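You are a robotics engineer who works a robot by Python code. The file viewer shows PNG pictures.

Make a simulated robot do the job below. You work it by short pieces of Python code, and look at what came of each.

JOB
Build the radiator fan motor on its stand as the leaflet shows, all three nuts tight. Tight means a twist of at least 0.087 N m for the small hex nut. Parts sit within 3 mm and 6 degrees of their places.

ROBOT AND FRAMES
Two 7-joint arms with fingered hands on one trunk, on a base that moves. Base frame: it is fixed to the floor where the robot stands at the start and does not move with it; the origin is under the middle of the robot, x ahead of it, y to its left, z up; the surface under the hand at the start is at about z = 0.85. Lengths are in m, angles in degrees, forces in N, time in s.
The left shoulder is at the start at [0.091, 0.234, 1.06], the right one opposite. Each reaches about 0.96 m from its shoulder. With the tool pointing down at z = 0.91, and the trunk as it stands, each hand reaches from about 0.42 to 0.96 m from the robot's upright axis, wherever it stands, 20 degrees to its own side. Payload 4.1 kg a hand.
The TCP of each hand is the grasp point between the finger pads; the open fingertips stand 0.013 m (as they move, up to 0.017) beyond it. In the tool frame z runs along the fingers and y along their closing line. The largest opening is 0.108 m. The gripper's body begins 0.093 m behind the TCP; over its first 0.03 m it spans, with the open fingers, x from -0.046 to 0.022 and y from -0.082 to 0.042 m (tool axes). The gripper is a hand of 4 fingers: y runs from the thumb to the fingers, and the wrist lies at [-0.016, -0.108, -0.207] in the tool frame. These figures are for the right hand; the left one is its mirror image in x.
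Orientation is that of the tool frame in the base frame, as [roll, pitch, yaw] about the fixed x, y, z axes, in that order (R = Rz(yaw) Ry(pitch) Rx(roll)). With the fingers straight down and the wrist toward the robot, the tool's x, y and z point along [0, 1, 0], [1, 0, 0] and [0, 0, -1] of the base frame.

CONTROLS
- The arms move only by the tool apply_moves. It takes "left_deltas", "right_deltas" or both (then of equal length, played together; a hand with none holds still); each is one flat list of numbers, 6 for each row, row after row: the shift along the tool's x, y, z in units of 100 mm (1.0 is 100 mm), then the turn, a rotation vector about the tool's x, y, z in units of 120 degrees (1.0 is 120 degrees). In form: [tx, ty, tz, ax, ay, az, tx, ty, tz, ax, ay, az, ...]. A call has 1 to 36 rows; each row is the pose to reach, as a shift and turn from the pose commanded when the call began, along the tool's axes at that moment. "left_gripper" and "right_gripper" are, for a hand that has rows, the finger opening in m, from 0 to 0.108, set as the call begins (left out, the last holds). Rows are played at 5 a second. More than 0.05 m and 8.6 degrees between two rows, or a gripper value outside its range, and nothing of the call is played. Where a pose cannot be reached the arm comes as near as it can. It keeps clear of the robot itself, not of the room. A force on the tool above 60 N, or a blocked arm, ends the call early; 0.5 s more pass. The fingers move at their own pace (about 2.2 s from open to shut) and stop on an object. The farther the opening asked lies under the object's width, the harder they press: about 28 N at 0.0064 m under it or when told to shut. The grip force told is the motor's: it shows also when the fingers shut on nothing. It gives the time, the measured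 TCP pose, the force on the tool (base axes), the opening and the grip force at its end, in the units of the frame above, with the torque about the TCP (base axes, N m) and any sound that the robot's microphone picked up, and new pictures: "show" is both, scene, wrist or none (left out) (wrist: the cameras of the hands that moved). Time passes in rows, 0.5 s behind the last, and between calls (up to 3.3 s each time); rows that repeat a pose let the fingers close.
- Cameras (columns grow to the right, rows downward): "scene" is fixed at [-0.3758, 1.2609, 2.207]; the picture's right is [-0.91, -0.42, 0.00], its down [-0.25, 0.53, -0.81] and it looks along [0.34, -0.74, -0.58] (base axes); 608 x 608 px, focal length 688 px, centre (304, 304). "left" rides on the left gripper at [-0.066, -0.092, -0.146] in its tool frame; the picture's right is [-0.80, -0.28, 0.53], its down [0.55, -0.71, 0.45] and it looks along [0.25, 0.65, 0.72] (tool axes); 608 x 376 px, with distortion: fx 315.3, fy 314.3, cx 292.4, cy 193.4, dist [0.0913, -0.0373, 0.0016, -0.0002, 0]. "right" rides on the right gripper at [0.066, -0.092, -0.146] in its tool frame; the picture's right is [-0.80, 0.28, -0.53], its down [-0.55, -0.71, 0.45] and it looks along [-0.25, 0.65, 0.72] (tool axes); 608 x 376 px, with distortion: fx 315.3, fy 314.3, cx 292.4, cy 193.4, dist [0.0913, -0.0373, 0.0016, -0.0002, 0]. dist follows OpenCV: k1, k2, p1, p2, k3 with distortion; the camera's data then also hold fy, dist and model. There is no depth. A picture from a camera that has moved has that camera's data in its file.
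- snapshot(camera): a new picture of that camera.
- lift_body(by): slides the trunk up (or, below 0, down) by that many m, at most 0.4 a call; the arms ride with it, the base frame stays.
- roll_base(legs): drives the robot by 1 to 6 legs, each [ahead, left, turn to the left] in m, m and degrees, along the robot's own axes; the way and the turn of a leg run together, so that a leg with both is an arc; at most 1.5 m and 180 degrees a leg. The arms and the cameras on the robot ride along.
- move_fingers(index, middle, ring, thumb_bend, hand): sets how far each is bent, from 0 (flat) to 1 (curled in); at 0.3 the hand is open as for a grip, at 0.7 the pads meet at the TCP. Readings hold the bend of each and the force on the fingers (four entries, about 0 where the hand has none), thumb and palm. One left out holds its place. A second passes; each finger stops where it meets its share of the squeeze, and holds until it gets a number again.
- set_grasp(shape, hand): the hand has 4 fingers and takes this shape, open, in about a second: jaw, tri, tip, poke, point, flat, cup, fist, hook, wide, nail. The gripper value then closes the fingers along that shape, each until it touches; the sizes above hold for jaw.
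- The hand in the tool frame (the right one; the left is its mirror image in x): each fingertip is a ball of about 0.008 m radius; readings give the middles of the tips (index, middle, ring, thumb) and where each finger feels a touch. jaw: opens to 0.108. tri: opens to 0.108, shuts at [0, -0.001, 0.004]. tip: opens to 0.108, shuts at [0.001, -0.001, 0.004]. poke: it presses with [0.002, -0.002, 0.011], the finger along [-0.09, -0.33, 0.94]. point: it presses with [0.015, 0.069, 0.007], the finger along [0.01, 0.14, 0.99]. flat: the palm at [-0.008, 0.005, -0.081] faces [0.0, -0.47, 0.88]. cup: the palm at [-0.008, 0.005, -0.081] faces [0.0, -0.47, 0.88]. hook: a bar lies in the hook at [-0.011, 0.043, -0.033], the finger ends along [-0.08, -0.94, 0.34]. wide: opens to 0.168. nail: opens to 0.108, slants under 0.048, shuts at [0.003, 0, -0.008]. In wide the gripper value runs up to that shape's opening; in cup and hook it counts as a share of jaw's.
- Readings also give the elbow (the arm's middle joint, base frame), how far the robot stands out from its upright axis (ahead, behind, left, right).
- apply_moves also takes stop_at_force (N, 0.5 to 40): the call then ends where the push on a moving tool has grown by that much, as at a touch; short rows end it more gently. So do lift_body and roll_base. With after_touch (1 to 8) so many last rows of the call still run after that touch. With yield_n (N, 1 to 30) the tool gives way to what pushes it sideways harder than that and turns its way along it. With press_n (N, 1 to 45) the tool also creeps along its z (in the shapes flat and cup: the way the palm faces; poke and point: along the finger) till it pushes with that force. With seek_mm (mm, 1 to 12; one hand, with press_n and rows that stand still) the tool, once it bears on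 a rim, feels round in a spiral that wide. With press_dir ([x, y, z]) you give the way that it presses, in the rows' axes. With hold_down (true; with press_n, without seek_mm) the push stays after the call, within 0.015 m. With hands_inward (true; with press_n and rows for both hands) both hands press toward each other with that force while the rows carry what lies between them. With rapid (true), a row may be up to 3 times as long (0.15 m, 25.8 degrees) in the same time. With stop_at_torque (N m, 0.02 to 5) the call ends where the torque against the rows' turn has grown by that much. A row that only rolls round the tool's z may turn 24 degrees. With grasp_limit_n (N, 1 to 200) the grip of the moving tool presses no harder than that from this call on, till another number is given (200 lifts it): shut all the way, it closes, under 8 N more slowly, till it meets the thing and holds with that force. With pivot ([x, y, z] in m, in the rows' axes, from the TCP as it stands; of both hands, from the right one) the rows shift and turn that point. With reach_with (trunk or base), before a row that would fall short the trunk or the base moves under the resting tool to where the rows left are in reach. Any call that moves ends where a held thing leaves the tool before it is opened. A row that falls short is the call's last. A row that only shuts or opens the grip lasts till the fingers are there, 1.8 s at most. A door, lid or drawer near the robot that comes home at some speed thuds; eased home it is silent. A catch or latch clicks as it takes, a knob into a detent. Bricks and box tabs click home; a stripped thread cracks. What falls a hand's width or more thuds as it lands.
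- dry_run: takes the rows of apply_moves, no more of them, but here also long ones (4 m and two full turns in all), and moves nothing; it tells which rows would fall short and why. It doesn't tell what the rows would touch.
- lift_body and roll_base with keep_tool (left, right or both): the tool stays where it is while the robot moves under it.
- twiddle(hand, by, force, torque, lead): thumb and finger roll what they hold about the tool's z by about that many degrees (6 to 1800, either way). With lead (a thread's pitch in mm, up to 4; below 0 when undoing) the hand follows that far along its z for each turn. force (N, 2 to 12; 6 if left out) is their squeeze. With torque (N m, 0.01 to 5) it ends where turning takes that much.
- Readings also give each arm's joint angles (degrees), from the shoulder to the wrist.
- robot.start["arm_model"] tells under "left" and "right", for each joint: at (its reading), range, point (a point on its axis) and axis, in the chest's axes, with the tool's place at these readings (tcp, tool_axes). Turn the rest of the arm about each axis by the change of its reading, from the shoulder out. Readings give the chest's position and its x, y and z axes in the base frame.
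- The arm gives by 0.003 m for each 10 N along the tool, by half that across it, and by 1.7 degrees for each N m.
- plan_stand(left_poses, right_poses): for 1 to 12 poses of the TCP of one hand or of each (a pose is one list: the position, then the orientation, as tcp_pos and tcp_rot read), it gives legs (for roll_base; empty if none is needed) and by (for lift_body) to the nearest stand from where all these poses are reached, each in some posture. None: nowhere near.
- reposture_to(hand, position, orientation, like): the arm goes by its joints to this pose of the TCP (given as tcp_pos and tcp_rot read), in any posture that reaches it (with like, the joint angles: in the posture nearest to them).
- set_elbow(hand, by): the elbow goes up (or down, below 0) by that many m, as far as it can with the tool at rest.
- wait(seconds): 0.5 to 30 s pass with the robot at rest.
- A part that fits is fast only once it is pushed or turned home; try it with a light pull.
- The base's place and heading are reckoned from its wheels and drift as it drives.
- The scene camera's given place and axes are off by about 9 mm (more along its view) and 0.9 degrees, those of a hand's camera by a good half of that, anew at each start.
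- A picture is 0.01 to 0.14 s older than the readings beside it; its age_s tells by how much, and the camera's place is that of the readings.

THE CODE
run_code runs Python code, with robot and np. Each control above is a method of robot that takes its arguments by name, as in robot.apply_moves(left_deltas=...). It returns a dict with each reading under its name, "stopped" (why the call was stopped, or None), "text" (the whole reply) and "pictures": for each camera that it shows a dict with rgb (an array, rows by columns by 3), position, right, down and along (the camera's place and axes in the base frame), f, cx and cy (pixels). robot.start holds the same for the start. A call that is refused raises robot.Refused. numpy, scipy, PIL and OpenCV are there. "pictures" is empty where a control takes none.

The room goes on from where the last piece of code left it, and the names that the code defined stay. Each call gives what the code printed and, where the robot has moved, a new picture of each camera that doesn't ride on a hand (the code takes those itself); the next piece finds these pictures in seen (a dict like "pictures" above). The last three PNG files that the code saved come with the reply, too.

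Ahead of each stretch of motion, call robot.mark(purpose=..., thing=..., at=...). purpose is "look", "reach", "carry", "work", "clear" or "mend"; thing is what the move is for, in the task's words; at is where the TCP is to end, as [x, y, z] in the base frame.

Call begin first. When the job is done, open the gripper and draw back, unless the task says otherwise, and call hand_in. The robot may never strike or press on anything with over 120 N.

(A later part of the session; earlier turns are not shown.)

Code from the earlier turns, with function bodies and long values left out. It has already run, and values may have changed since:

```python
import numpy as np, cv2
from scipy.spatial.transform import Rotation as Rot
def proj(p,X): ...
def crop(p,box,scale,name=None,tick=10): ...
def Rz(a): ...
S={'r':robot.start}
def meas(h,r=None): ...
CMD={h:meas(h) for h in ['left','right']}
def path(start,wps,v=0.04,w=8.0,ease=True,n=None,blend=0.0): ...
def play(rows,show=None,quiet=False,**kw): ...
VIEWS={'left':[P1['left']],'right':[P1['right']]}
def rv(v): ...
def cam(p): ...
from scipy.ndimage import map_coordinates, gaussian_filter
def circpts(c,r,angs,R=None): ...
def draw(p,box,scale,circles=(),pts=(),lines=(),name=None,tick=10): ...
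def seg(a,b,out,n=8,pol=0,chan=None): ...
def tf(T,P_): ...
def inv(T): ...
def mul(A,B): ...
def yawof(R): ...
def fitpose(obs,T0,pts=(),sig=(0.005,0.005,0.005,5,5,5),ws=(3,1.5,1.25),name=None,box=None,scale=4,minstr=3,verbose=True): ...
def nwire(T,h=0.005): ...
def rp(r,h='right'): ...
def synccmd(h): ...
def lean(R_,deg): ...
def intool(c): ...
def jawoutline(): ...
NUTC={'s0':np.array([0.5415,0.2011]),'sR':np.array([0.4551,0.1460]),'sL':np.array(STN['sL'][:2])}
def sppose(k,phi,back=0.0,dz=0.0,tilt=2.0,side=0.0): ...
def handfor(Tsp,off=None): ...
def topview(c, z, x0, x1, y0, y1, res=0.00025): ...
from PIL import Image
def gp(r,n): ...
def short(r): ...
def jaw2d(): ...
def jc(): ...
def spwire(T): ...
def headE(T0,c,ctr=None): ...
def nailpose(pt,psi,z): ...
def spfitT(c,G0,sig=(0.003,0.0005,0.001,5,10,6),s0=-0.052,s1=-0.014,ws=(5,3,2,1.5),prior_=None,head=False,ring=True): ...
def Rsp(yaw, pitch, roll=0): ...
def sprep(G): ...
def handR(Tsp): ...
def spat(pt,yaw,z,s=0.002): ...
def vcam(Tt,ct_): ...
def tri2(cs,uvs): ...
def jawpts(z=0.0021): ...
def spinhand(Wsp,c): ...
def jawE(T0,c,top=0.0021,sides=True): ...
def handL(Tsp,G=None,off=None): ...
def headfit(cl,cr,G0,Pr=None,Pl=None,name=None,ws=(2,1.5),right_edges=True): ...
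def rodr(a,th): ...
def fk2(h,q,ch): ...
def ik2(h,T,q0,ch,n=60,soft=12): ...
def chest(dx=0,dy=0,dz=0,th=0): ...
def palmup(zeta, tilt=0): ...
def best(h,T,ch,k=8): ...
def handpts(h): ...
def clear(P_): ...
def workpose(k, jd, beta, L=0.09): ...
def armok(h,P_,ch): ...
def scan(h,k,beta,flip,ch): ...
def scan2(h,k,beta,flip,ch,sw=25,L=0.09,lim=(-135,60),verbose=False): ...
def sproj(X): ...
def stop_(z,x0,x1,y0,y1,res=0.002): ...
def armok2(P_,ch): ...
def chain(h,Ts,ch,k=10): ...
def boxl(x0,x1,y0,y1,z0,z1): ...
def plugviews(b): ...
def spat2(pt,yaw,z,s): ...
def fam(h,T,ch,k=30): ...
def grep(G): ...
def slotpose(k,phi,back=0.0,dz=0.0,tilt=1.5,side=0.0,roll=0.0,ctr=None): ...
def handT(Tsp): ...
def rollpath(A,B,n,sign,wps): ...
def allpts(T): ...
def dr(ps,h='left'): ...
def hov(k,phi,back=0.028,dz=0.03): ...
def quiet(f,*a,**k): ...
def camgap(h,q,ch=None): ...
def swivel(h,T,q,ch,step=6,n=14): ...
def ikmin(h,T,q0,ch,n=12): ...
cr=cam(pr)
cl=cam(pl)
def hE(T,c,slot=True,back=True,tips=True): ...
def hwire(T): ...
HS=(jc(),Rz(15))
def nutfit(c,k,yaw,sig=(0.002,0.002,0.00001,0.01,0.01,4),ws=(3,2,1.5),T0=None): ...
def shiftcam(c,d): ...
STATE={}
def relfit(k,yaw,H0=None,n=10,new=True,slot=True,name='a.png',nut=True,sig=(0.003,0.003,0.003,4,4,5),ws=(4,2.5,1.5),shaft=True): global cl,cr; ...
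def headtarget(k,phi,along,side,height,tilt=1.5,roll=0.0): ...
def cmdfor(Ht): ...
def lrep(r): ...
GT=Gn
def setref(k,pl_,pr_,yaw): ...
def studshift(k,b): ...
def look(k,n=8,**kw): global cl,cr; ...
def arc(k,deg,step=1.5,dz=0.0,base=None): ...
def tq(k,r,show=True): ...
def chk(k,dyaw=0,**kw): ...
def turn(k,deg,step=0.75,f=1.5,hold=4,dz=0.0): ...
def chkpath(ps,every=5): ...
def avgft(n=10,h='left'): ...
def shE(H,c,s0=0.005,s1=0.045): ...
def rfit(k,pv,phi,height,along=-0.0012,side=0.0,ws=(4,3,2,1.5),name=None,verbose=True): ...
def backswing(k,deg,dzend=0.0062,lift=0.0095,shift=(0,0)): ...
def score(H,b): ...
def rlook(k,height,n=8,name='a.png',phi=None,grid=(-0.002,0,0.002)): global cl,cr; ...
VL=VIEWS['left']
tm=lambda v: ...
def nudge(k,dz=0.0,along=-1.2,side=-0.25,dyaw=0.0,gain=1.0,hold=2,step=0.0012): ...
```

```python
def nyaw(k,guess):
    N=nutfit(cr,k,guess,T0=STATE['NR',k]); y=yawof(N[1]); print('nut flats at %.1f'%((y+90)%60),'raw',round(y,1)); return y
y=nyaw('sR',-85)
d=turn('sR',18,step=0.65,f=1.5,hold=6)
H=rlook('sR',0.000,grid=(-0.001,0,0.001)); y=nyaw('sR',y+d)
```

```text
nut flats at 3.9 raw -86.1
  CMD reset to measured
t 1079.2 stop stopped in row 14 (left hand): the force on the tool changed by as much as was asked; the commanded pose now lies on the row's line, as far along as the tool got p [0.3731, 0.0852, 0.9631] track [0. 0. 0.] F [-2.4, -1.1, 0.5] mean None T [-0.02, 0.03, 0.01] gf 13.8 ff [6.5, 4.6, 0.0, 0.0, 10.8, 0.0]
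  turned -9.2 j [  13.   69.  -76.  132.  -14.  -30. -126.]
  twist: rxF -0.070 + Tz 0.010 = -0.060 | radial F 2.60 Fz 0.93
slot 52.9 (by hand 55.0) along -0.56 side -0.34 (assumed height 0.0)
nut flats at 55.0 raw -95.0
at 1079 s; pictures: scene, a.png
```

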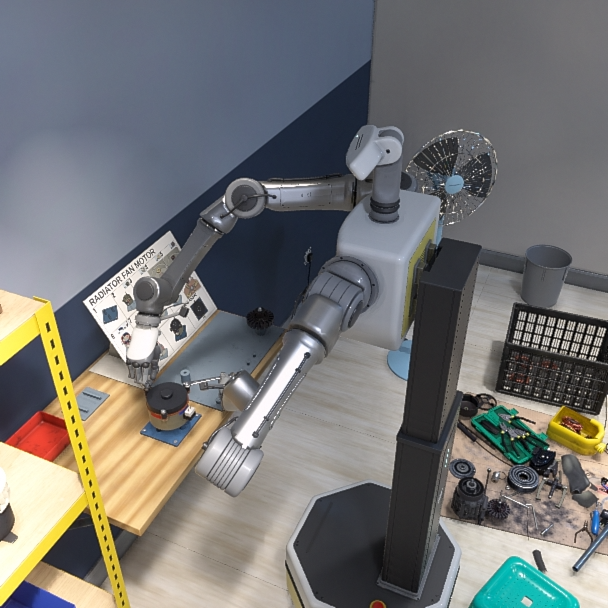

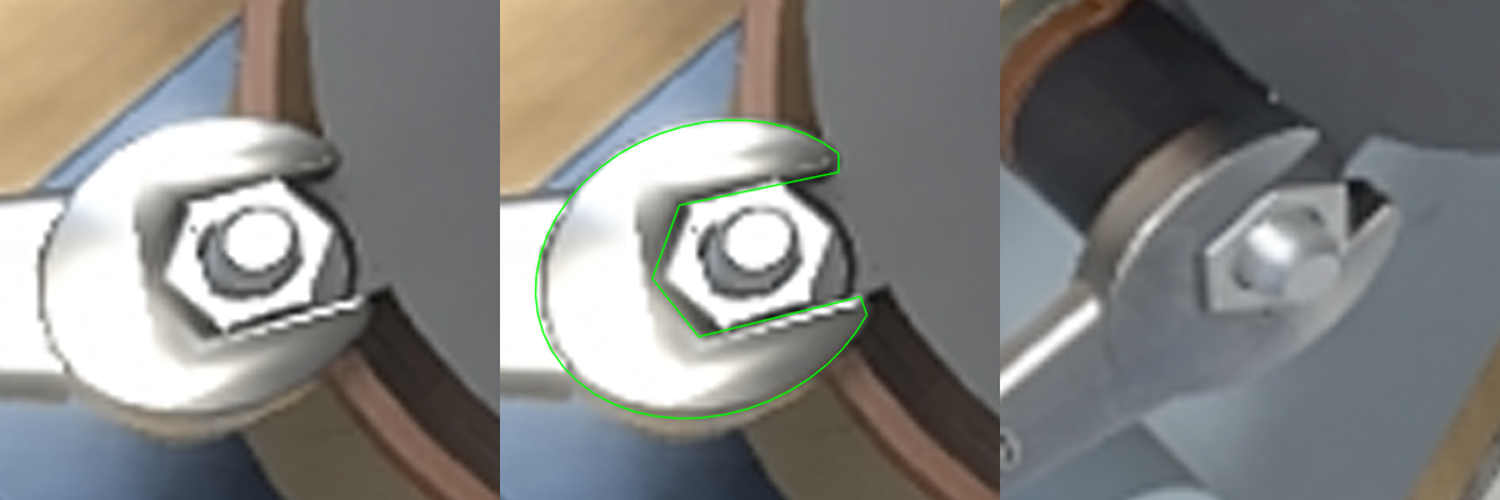

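```python
def turnarc(k,deg,step=1.5,dz=0.0,base=None,out=0.0):
    p0,R0=base or CMD['left']; c=np.r_[NUTC[k],0]; n=int(np.ceil(abs(deg)/step)); o=[]; u=(p0-c)*[1,1,0]; u/=np.linalg.norm(u)
    for i in range(1,n+1):
        Q=Rz(-deg*i/n); o.append((c+Q@(p0-c+u*out*min(1,i/2))+[0,0,dz*min(1,i/5)],Q@R0))
    return o
def tq(k,r,show=True):
    F=np.array(r.get('left_mean force') or r['left_force'])-np.array([0,0,-0.35]); rr=np.array(r['left_tcp_pos'])-np.r_[NUTC[k],0.96]; T=np.array(r['left_wrist_torque'])
    u=rr[:2]/np.linalg.norm(rr[:2]); m=np.cross(rr,F)[2]
    if show: print('  twist: rxF %.3f + Tz %.3f = %.3f | radial F %.2f Fz %.2f'%(m,T[2],m+T[2],F[:2]@u,F[2]))
    return m+T[2]
def turn(k,deg,step=0.75,f=1.5,hold=4,dz=0.0,out=0.0):
    R0=meas('left',S['r'])[1]
    ps=turnarc(k,deg,step,dz,out=out); ps+=[ps[-1]]*hold; t=dr(ps)
    if not t.startswith('every'): print(t); raise RuntimeError
    robot.mark(purpose='work',thing='tighten hex nut with spanner',at=[float(x) for x in ps[-1][0]])
    r=play({'left':ps},quiet=True,**({'stop_at_force':f} if f else {}))
    if r['stopped']: synccmd('left')
    lrep(r); d=Rot.from_matrix(meas('left',r)[1]@R0.T).as_rotvec(degrees=True)[2]; print('  turned %.1f'%d,'j',np.round(r['left_joint angles'])); tq(k,r); return d
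d=turn('sR',14,step=0.7,f=3.5,hold=8,out=0.0014,dz=0.0005)
H=rlook('sR',0.000,grid=(-0.001,0,0.001)); y=nyaw('sR',y+d)
```

```text
t 1085.3 stop None p [0.3607, 0.1054, 0.9641] track [ 1.2 -0.9  0.5] F [-0.1, 0.5, -0.1] mean [0.66, 0.15, -0.4] T [0.02, -0.03, 0.01] gf 13.6 ff [6.2, 4.9, 0.0, 0.0, 10.8, 0.0]
  turned -14.0 j [  21.   77.  -83.  128.   -9.  -12. -133.]
  twist: rxF 0.013 + Tz 0.010 = 0.023 | radial F -0.67 Fz -0.05
slot 39.0 (by hand 41.0) along -1.91 side -0.48 (assumed height 0.0)
nut flats at 44.6 raw -105.4
at 1085 s; pictures: scene, a.png
```

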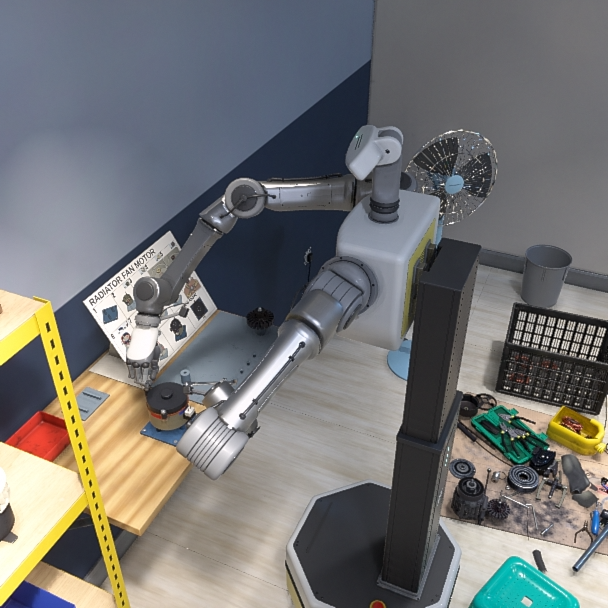

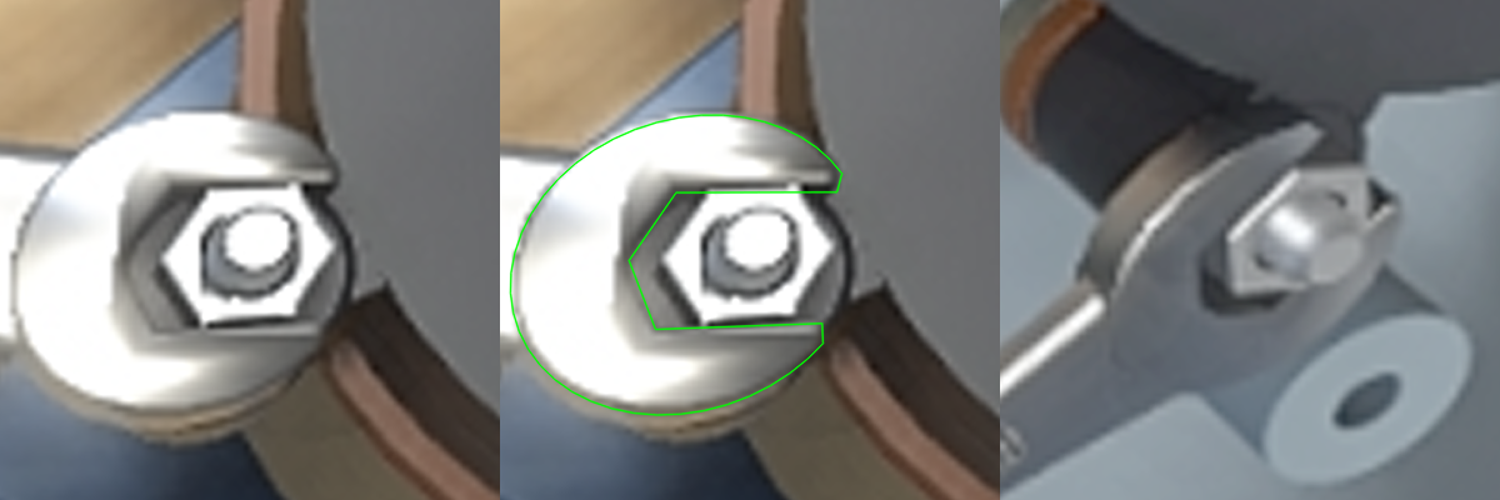

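```python
d=turn('sR',16,step=0.7,f=2.0,hold=10,out=-0.0003)
H=rlook('sR',0.000,grid=(-0.001,0,0.001)); y=nyaw('sR',y+d)
```

```text
t 1092.5 stop None p [0.3543, 0.1332, 0.9634] track [ 1.7 -1.  -0.2] F [0.3, -0.1, -0.6] mean [-0.3, -0.01, -0.31] T [0.02, 0.0, 0.02] gf 14.1 ff [6.6, 5.3, 0.1, 0.0, 11.6, 0.0]
  turned -15.9 j [  40.   81. -101.  120.   -9.    8. -138.]
  twist: rxF -0.003 + Tz 0.020 = 0.017 | radial F 0.30 Fz 0.04
slot 23.8 (by hand 25.1) along -1.21 side -0.31 (assumed height 0.0)
nut flats at 25.6 raw -124.4
at 1092 s; pictures: scene, a.png
```

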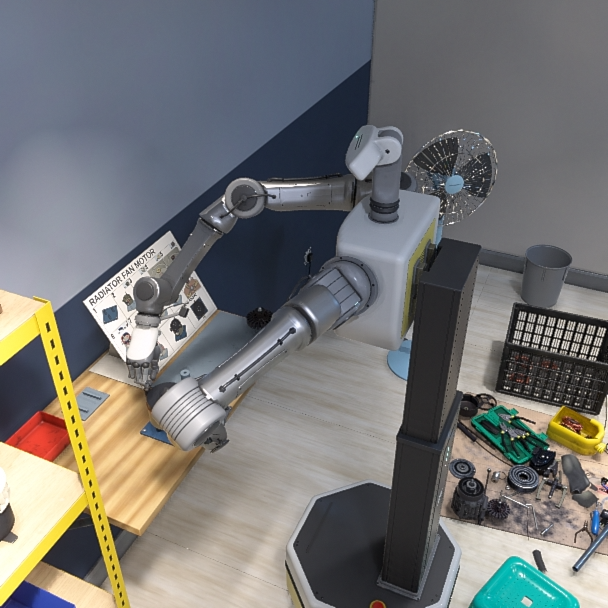

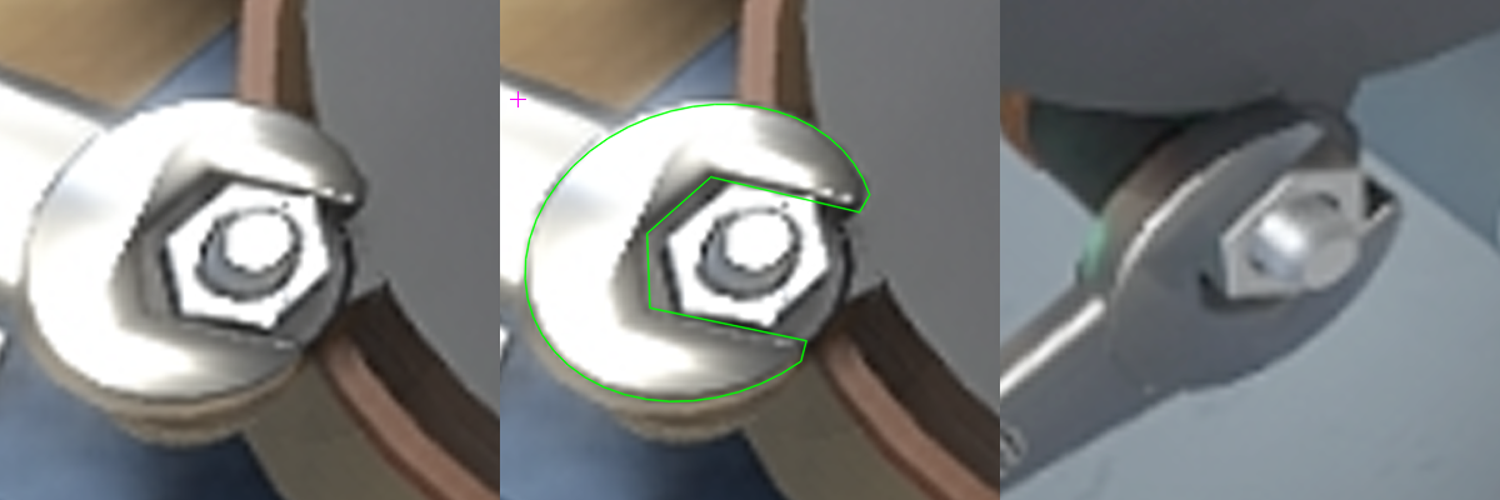

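```python
sel=[i for i,v in enumerate(VL) if round(tm(v),1) in (1017.1,1043.1,1050.4,1059.1,1079.2,1085.3,1092.5)]; print(sel)
ims=[]
for i in sel:
    c=cam(VL[i]); m=proj(c,np.r_[NUTC['sR'],0.9624])[0]
    im=crop(c,(m[0]-20,m[1]-20,m[0]+20,m[1]+20),10,None,0); im=cv2.resize((255*(im/255.)**0.6).astype(np.uint8),(400,400)); cv2.putText(im,str(i),(5,20),0,0.7,(0,255,0),2); ims.append(im)
while len(ims)%4: ims.append(ims[0]*0)
Image.fromarray(np.vstack([np.hstack(ims[i:i+4]) for i in range(0,len(ims),4)])).save('a.png')
```

```text
[220, 221, 235, 236, 238, 244, 245, 246]
at 1092 s; pictures: a.png
```

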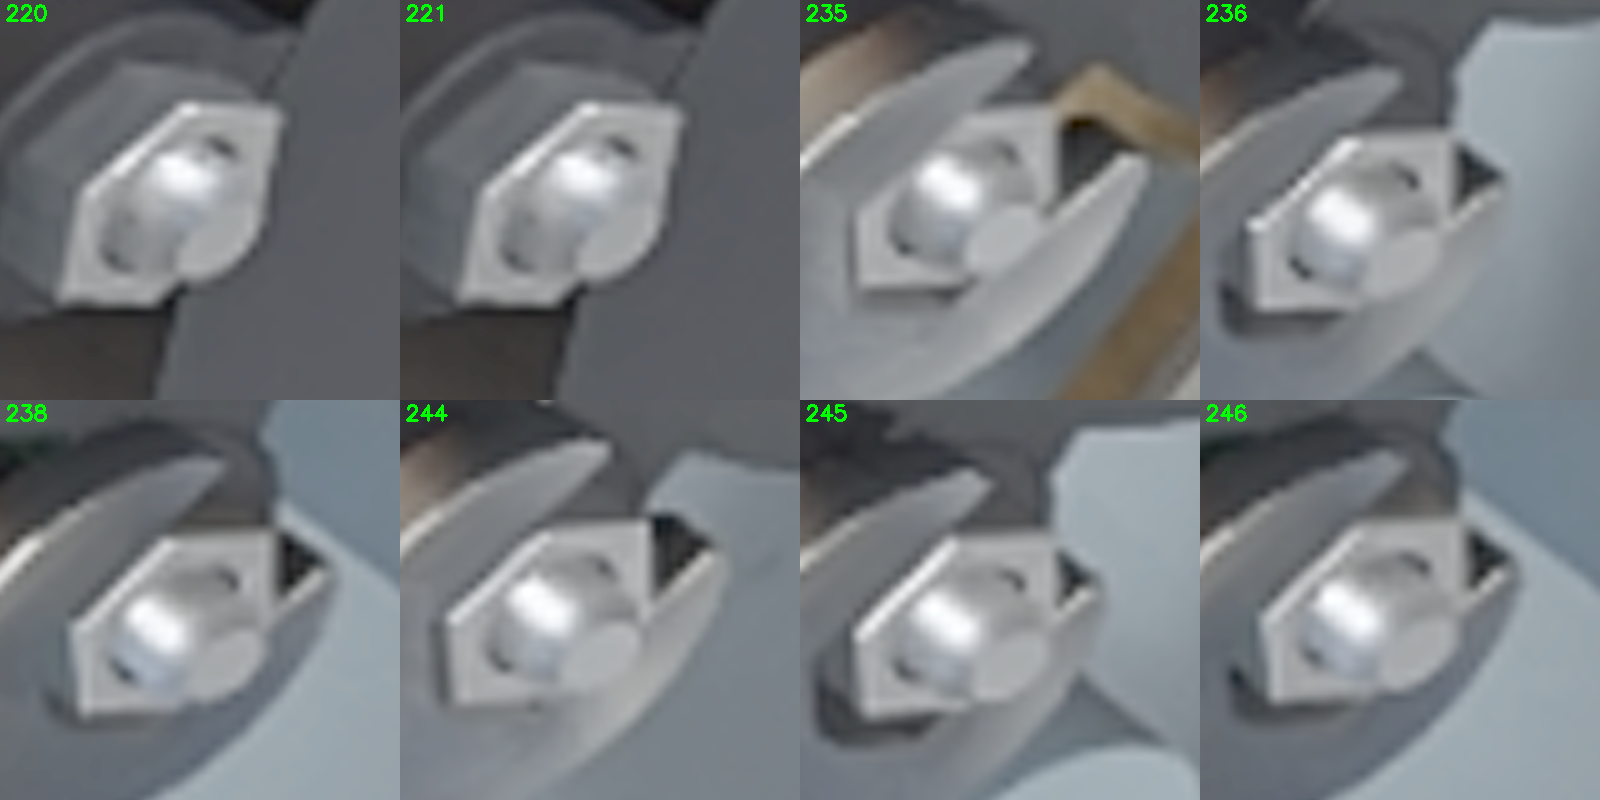

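```python
def protrusion(v,k,yaw,rt=0.00225,T0=None):
    c=cam(v); best=None
    def topE(T):
        E=[]
        o=tf(inv(T),c['position'])[0]
        for j in range(6):
            a=Rz(60*j-30)@[0.00577,0,0]; b=Rz(60*j+30)@[0.00577,0,0]; n=Rz(60*j)@[1.,0,0]
            if (o[:2]/np.linalg.norm(o[:2]))@n[:2]<-0.8: continue
            a,b=a+(b-a)*0.15,b+(a-b)*0.15; e=seg(a,b,n,5); e['pol']=-1; E.append(e)
        return E
    g=cv2.GaussianBlur(c['rgb'].astype(np.float32).mean(2),(0,0),0.6)
    def sc(T,E):
        s=0
        for ed in E:
            uv=proj(c,tf(T,ed['P'])); t=proj(c,tf(T,ed['P']+ed['T']))-uv; t/=np.linalg.norm(t,axis=1,keepdims=True); n=np.c_[-t[:,1],t[:,0]]; o=proj(c,tf(T,ed['P']+ed['O']))-uv; n*=np.sign((n*o).sum(1))[:,None]
            f=lambda q:map_coordinates(g,[q[:,1],q[:,0]],order=1); s+=np.clip(f(uv-0.7*n)-f(uv+0.7*n),-30,30).sum()
        return s
    Ts=[(np.r_[NUTC[k],0.9624]+[x,y,0],Rz(yaw)) for x in np.arange(-0.003,0.0031,0.0005) for y in np.arange(-0.003,0.0031,0.0005)]; E=topE(Ts[0])
    T=max(Ts,key=lambda T:sc(T,E)); T=fitpose([(c,E)],T,sig=(0.002,0.002,1e-5,0.01,0.01,4),ws=(1.25,1.0),verbose=False,minstr=4)
    e=arc((0,0,0),rt,0,350,10,pol=0)
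    def sc2(z):
        T2=(T[0]+[0,0,z],T[1]); uv=proj(c,tf(T2,e['P'])); t=proj(c,tf(T2,e['P']+e['T']))-uv; t/=np.linalg.norm(t,axis=1,keepdims=True); n=np.c_[-t[:,1],t[:,0]]
        f=lambda q:map_coordinates(g,[q[:,1],q[:,0]],order=1); return np.minimum(np.abs(f(uv-0.6*n)-f(uv+0.6*n)),15).sum()
    zs=np.arange(0.002,0.0052,0.00005); z=zs[np.argmax([sc2(z) for z in zs])]
    m=proj(c,T[0])[0]; c2=dict(c); c2['rgb']=(255*(c['rgb']/255.)**0.6).astype(np.uint8)
    im=draw(c2,(m[0]-16,m[1]-16,m[0]+16,m[1]+16),12.5,lines=nwire(T)[:1]+[circpts(T[0]+[0,0,z],rt,np.arange(0,361,10))],tick=0)
    return z,yawof(T[1]),cv2.resize(im,(400,400))
ims=[]
for i,yw in zip(sel,(21,21,-19,-43,-64,-95,-105,-124)):
    z,y_,im=protrusion(VL[i],'sR',yw); print(i,round(y_,1),'protrusion %.2f'%(z*1000)); ims.append(im)
Image.fromarray(np.vstack([np.hstack(ims[i:i+4]) for i in range(0,len(ims),4)])).save('a.png')
```

```text
220 21.2 protrusion 3.40
221 21.1 protrusion 3.40
235 -19.6 protrusion 3.50
236 -43.8 protrusion 3.70
238 -63.2 protrusion 3.95
244 -93.6 protrusion 3.80
245 -105.1 protrusion 3.85
246 -122.5 protrusion 4.20
at 1092 s; pictures: a.png
```

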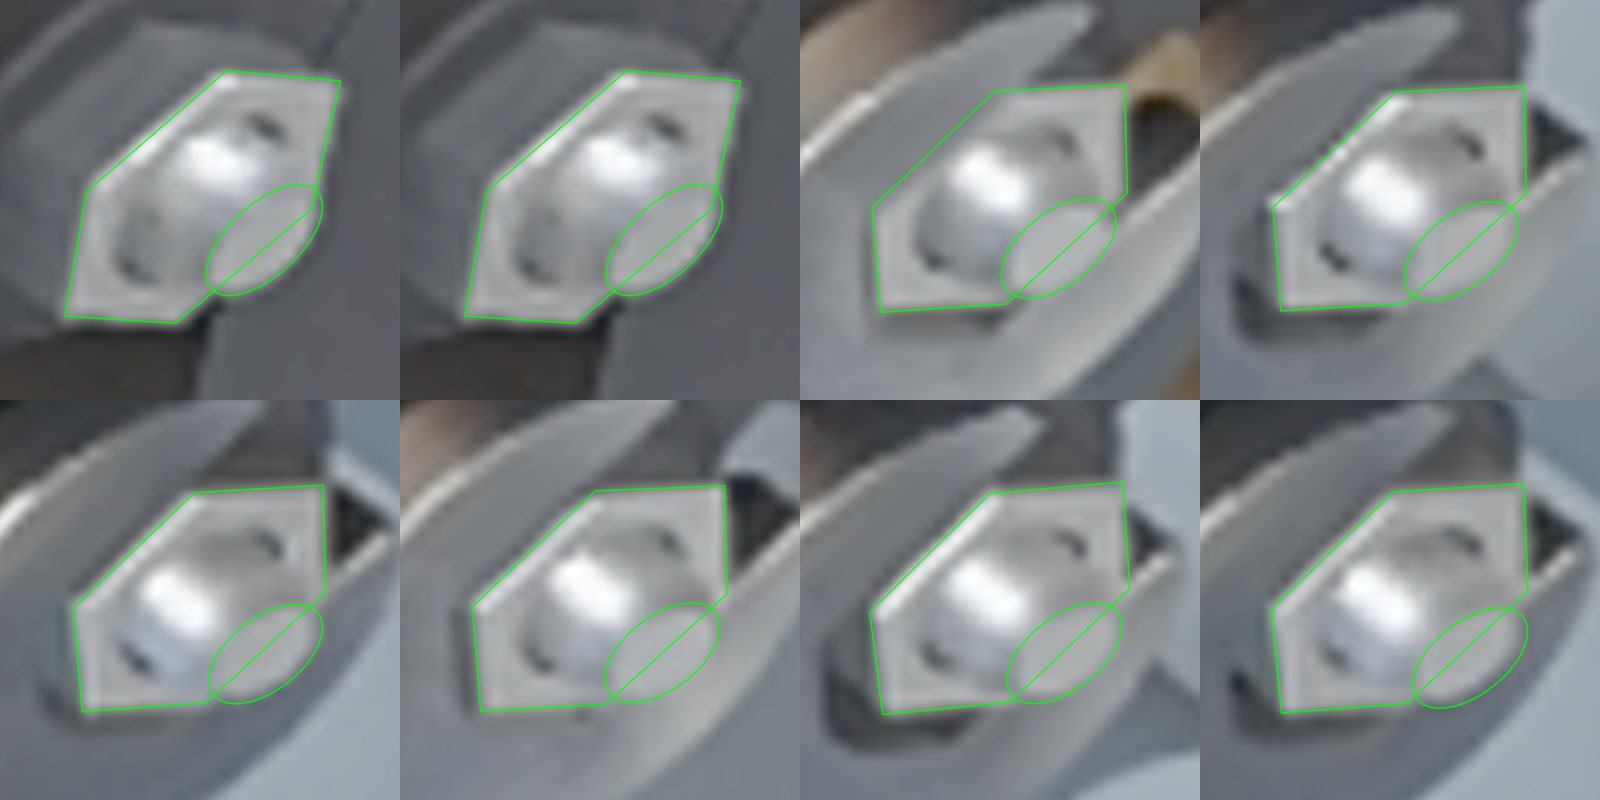

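```python
C85=[v['cmd'] for v in VIEWS['right'] if abs(tm(v)-1068.3)<0.06][0]; print(C85[0])
def backto(k,C,lift=0.0095):
    p0,R0=CMD['left']; c=np.r_[NUTC[k],0]; deg=Rot.from_matrix(C[1]@R0.T).as_rotvec(degrees=True)[2]
    e=c+Rz(deg)@(p0-c); ps=backswing(k,deg,dzend=C[0][2]-p0[2],lift=lift,shift=(C[0]-e)[:2]); n=len(ps)
    dR=Rot.from_matrix(C[1]@ps[-1][1].T).as_rotvec()
    return [(p,rv(dR*max(0,(i-2)/(n-3)))@R_) for i,(p,R_) in enumerate(ps)]
ps=backto('sR',C85); ps+=[ps[-1]]; print(len(ps),dr(ps),ps[-1][0])
robot.mark(purpose='work',thing='reset spanner on hex nut',at=[float(x) for x in ps[-1][0]])
r=play({'left':ps},quiet=True); lrep(r); print(r['left_joint angles'],r['left_tcp_rot'])
H=rlook('sR',0.005,grid=(-0.002,-0.001,0,0.001))
```

```text
[0.523 0.203 0.992]
7 left hand would fall short: row 6, 7 (row 6: the arm would meet the other arm; short by 0.006 m and 21.0 degrees; the last pose is in reach with the trunk moved by -0.15 m; with reach_with the robot looks for a place from which the rows are in reach) [0.523 0.203 0.992]
Traceback (most recent call last):
  File "code605", line 10, in <module>
    r=play({'left':ps},quiet=True); lrep(r); print(r['left_joint angles'],r['left_tcp_rot'])
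  File "code12", line 25, in play
    r=robot.apply_moves(**a,**kw); S['r']=r
Refused: row 4 steps farther than a row can; nothing moved
at 1092 s; pictures: scene
```

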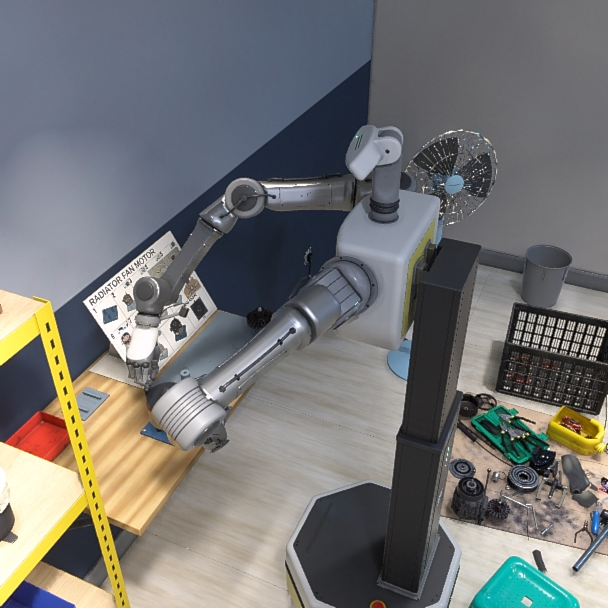

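```python
C85=[v['cmd'] for v in VIEWS['left'] if abs(tm(v)-1068.3)<0.06][0]; print(C85[0])
assert np.linalg.norm(C85[0]-[0.412,0.054,0.969])<0.002
def safeplay(ps,h='left',**kw):
    t=dr(ps,h); assert t.startswith('every'),t
    r=play({h:ps},quiet=True,**kw); (lrep(r) if h=='left' else rp(r)); return r
ps=backto('sR',C85); ps+=[ps[-1]]; print(len(ps),ps[-1][0])
robot.mark(purpose='work',thing='reset spanner on hex nut',at=[float(x) for x in ps[-1][0]])
r=safeplay(ps); print(r['left_joint angles'],r['left_tcp_rot'])
H=rlook('sR',0.005,grid=(-0.002,-0.001,0,0.001))
```

```text
[0.41199802 0.0540072  0.96896053]
15 [0.41199802 0.0540072  0.96896053]
t 1096.0 stop None p [0.4127, 0.0543, 0.9699] track [0.7 0.3 0.9] F [-0.8, -0.7, -0.1] mean None T [0.02, -0.02, -0.04] gf 13.9 ff [5.8, 5.6, 0.0, 0.0, 11.3, 0.0]
[8.6, 44.7, -70.9, 132.1, -21.5, -68.5, -114.9] [-95.8, 1.6, -110.8]
slot 83.9 (by hand 85.7) along -0.69 side -0.53 (assumed height 5.0)
at 1096 s; pictures: scene, a.png
```

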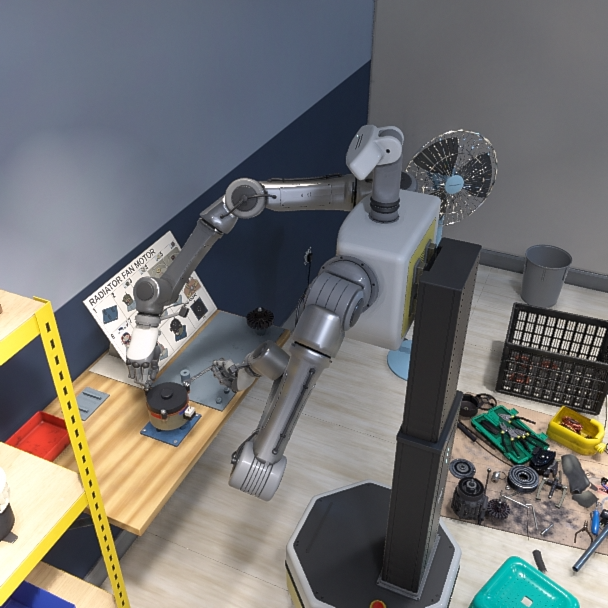

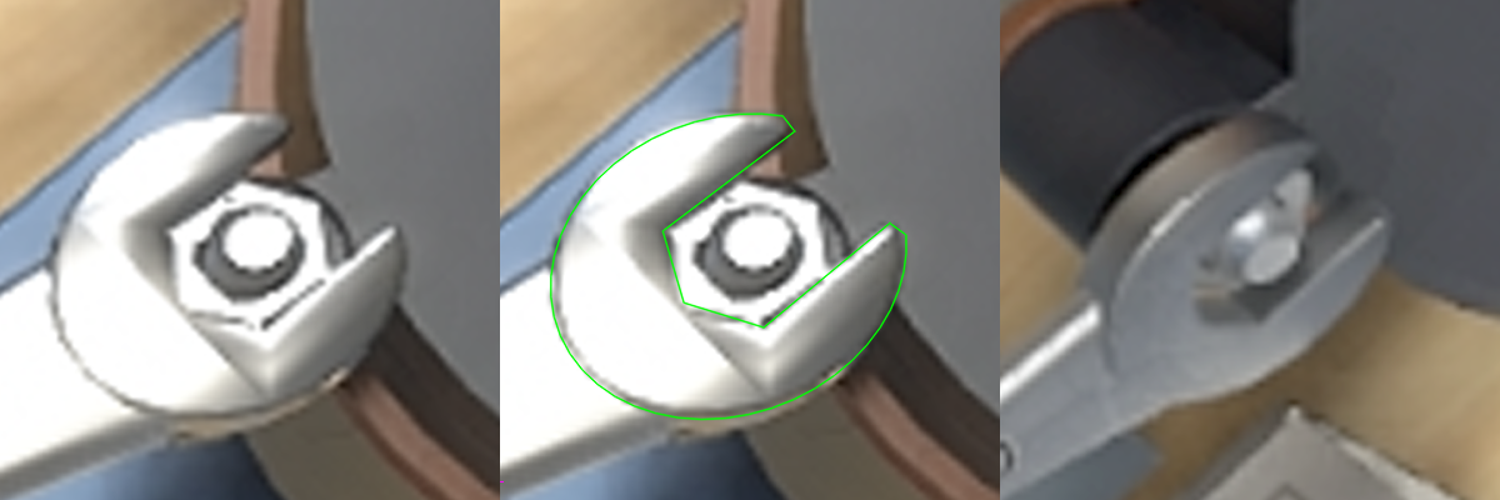

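```python
r=nudge('sR',dz=-0.005,along=-1.0,side=-0.35,hold=1,step=0.0012)
H=rlook('sR',0.002,grid=(-0.001,0,0.001))
```

```text
moved [-0.2 -0.3 -5. ]
t 1097.8 stop None p [0.4121, 0.0534, 0.9644] track [ 0.3 -0.3  0.4] F [-0.5, -0.5, 0.4] mean None T [0.03, -0.06, -0.04] gf 13.5 ff [4.7, 6.2, 0.1, 0.1, 11.1, 0.0]
slot 83.3 (by hand 85.7) along 0.83 side 0.15 (assumed height 2.0)
at 1098 s; pictures: scene, a.png
```

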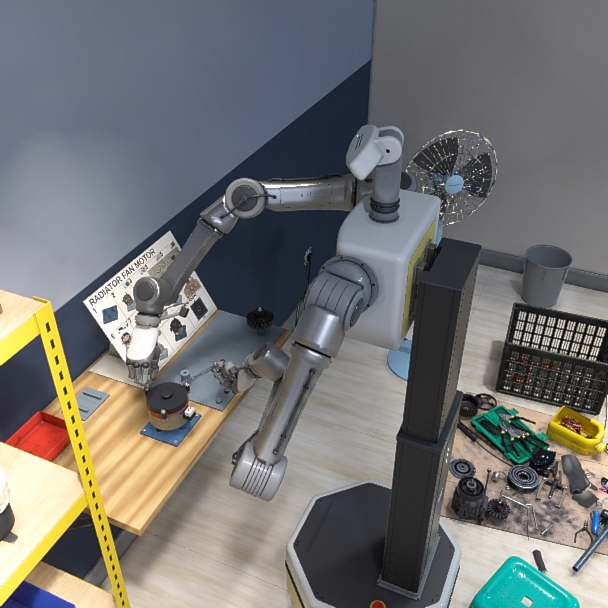

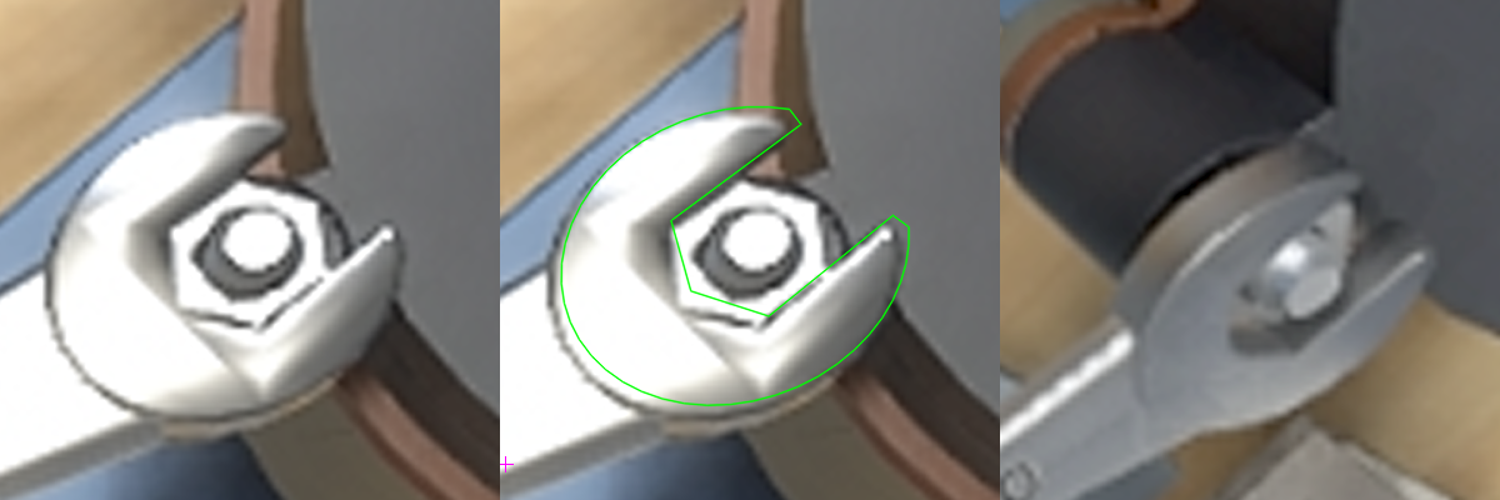

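```python
d=turn('sR',24,step=0.8,f=2.0,hold=5,out=0.0009)
H=rlook('sR',0.000,grid=(-0.001,0,0.001)); y=nyaw('sR',-148)
```

```text
t 1105.4 stop None p [0.3782, 0.0788, 0.966] track [0.9 0.1 2. ] F [-0.8, -0.4, -0.1] mean [-0.31, -0.4, -0.08] T [-0.03, -0.02, 0.0] gf 14.1 ff [5.6, 6.3, 0.0, 0.0, 11.7, 0.0]
  turned -23.8 j [  11.   64.  -75.  133.  -16.  -39. -122.]
  twist: rxF 0.010 + Tz 0.000 = 0.010 | radial F 0.50 Fz 0.27
slot 59.8 (by hand 61.9) along 0.13 side 0.52 (assumed height -0.0)
nut flats at 59.8 raw -150.2
at 1105 s; pictures: scene, a.png
```

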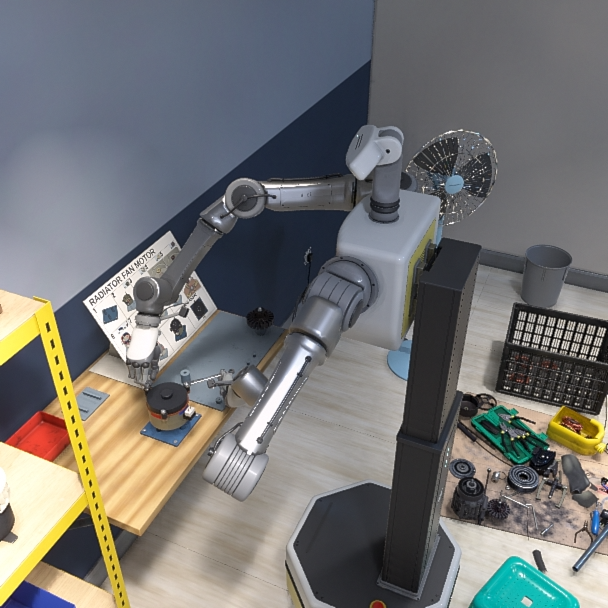

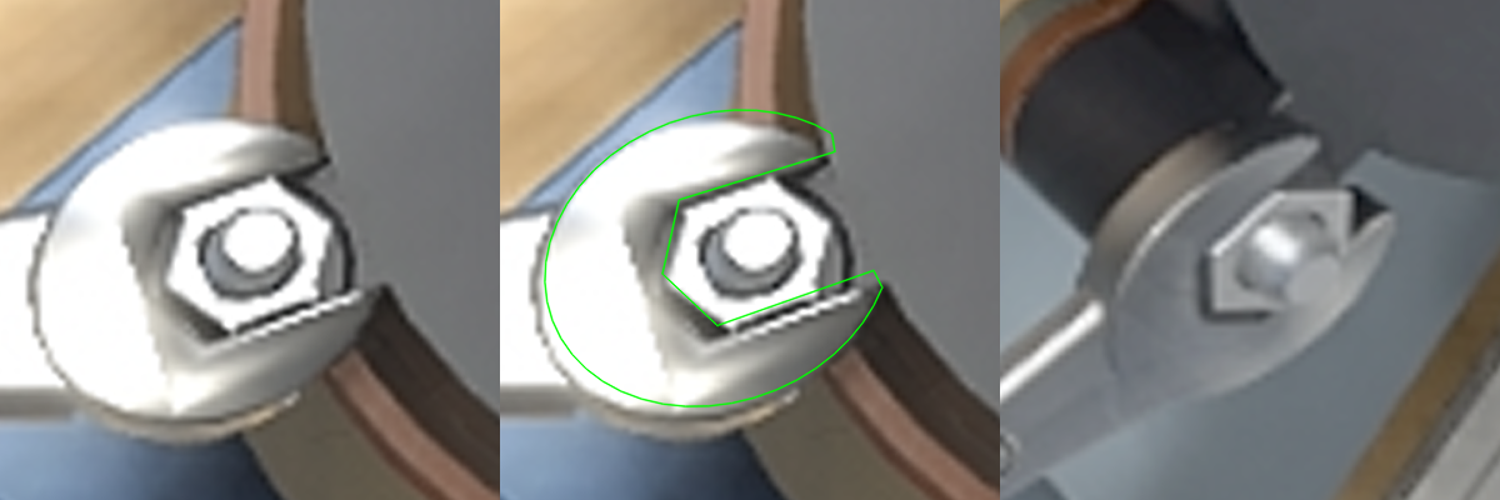

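```python
d=turn('sR',35,step=1.15,f=2.0,hold=5,out=0.0002)
H=rlook('sR',0.000,grid=(-0.001,0,0.001)); y=nyaw('sR',y+d)
z,y_,im=protrusion(VIEWS['left'][-1],'sR',y); print('protrusion %.2f'%(z*1000),y_)
```

```text
t 1113.1 stop None p [0.3524, 0.1346, 0.9636] track [-0.2 -0.9 -0.4] F [-0.6, 0.7, -0.1] mean [-0.56, -0.01, -0.13] T [0.01, -0.03, -0.01] gf 13.9 ff [5.1, 6.4, 0.0, 0.0, 11.2, 0.1]
  turned -35.4 j [  37.   82.  -99.  120.  -11.    7. -136.]
  twist: rxF -0.005 + Tz -0.010 = -0.015 | radial F 0.56 Fz 0.22
slot 25.1 (by hand 26.5) along -0.82 side 0.96 (assumed height -0.0)
nut flats at 24.7 raw 174.7
protrusion 4.20 174.74208691807064
at 1113 s; pictures: scene, a.png
```

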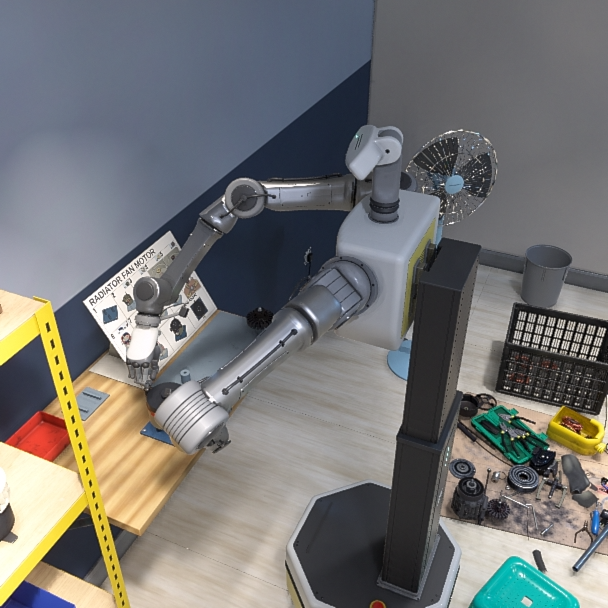

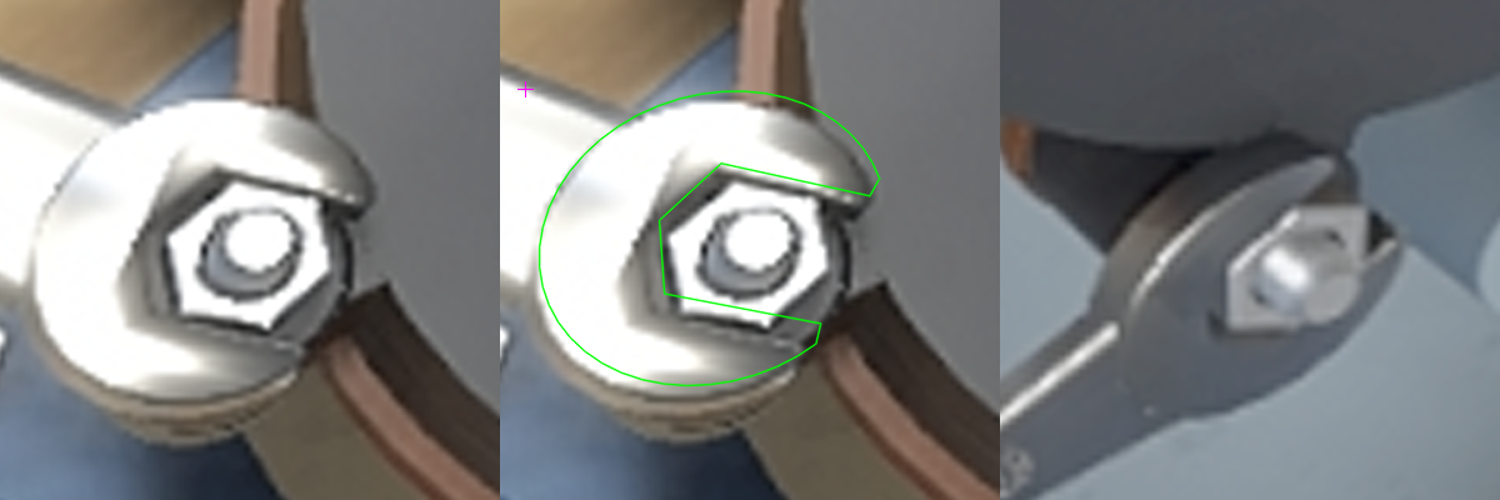

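```python
C85=(C85[0]+[-0.0002,-0.001,0],C85[1])
ps=backto('sR',C85); ps+=[ps[-1]]
robot.mark(purpose='work',thing='reset spanner on hex nut',at=[float(x) for x in ps[-1][0]])
r=safeplay(ps)
H=rlook('sR',0.005,grid=(-0.002,-0.001,0,0.001))
m=proj(cl,tf(mul(mul(cl['T'],GT),HS),[0,0,0]))[0]; im=crop(cl,(m[0]-45,m[1]-40,m[0]+35,m[1]+40),9,None,0); Image.fromarray((255*(im/255.)**0.55).astype(np.uint8)).save('b.png')
```

```text
t 1116.4 stop None p [0.4127, 0.0533, 0.9708] track [0.9 0.3 1.8] F [-0.4, -1.4, 1.2] mean None T [-0.02, 0.03, -0.02] gf 14.2 ff [5.7, 5.6, 0.0, 0.0, 11.1, 0.0]
slot 82.7 (by hand 85.5) along -1.14 side -0.31 (assumed height 5.0)
at 1116 s; pictures: scene, a.png, b.png
```

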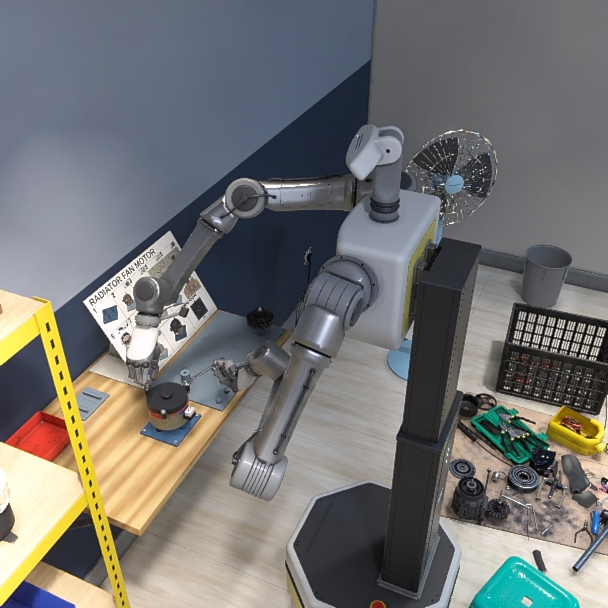

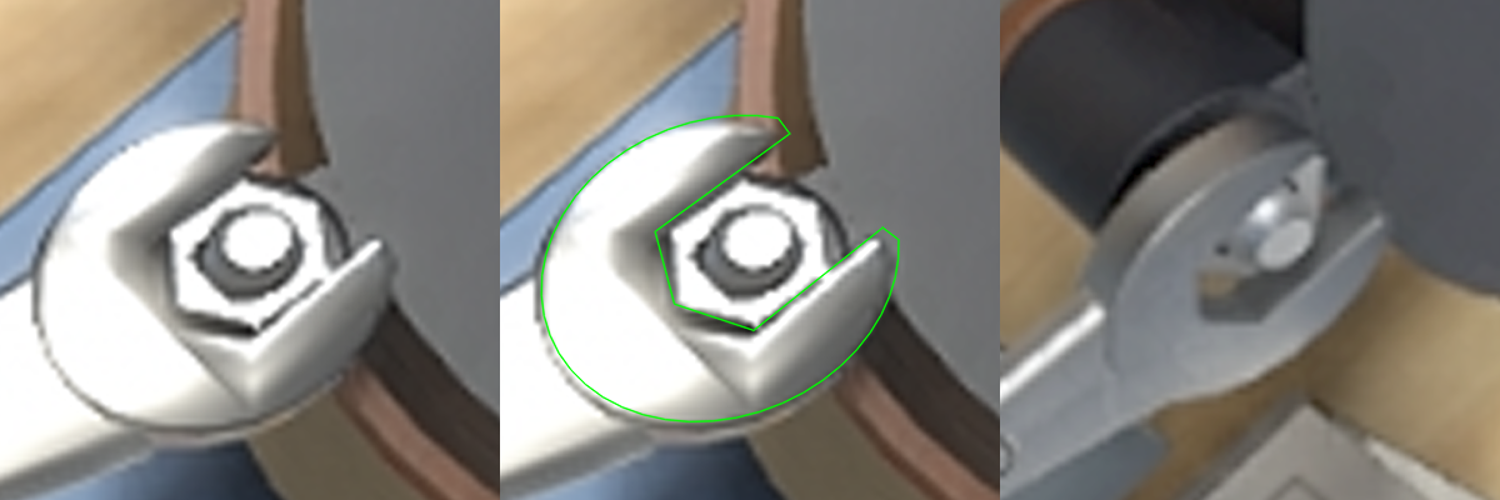

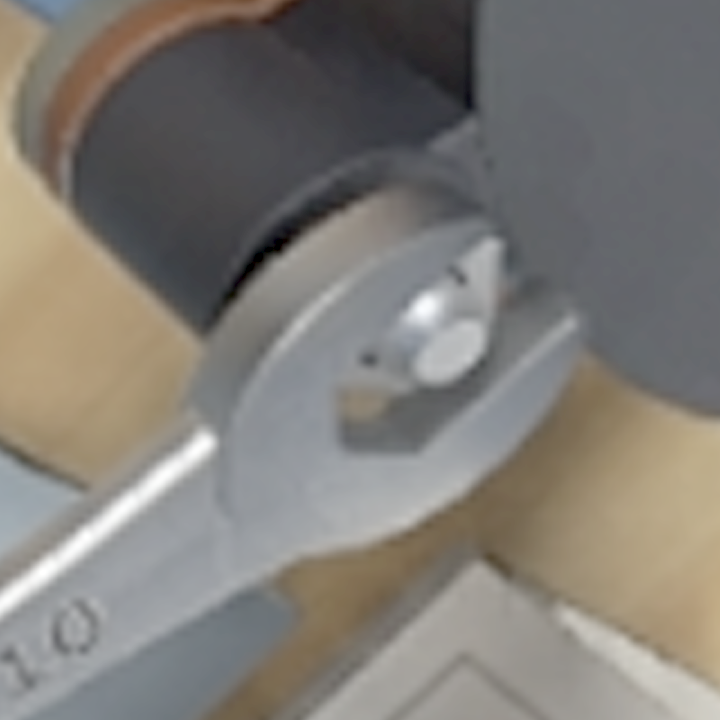

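```python
def lowturn(k,dz,deg,step=0.9,f=2.0,hold=4,out=0.0):
    R0=meas('left',S['r'])[1]; p0,Rc=CMD['left']
    ps=[(p0+[0,0,dz*t],Rc) for t in (0.25,0.55,0.85,1)]; ps+=turnarc(k,deg,step,base=ps[-1],out=out); ps+=[ps[-1]]*hold
    robot.mark(purpose='work',thing='tighten hex nut with spanner',at=[float(x) for x in ps[-1][0]])
    r=safeplay(ps,stop_at_force=f)
    if r['stopped']: synccmd('left')
    d=Rot.from_matrix(meas('left',r)[1]@R0.T).as_rotvec(degrees=True)[2]; print('  turned %.1f'%d,'j',np.round(r['left_joint angles'])); tq(k,r); return d
d=lowturn('sR',-0.0045,26,step=0.95)
H=rlook('sR',0.000,grid=(-0.001,0,0.001)); y=nyaw('sR',y+d)
```

```text
CMD reset to measured
t 1118.6 stop stopped in row 9 (left hand): the force on the tool changed by as much as was asked; the commanded pose now lies on the row's line, as far along as the tool got p [0.4084, 0.0552, 0.9656] track [0. 0. 0.] F [0.7, 0.3, 0.3] mean None T [0.01, 0.02, 0.0] gf 13.7 ff [6.2, 5.3, 0.1, 0.0, 11.4, 0.0]
  CMD corrected by [ 0.  -0.6 -0.9]
  turned -3.2 j [   8.   47.  -71.  132.  -21.  -64. -116.]
  twist: rxF 0.050 + Tz 0.000 = 0.050 | radial F -0.59 Fz 0.65
slot 80.2 (by hand 82.3) along -0.40 side -0.10 (assumed height -0.0)
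nut flats at 21.8 raw 171.8
at 1119 s; pictures: scene, a.png
```

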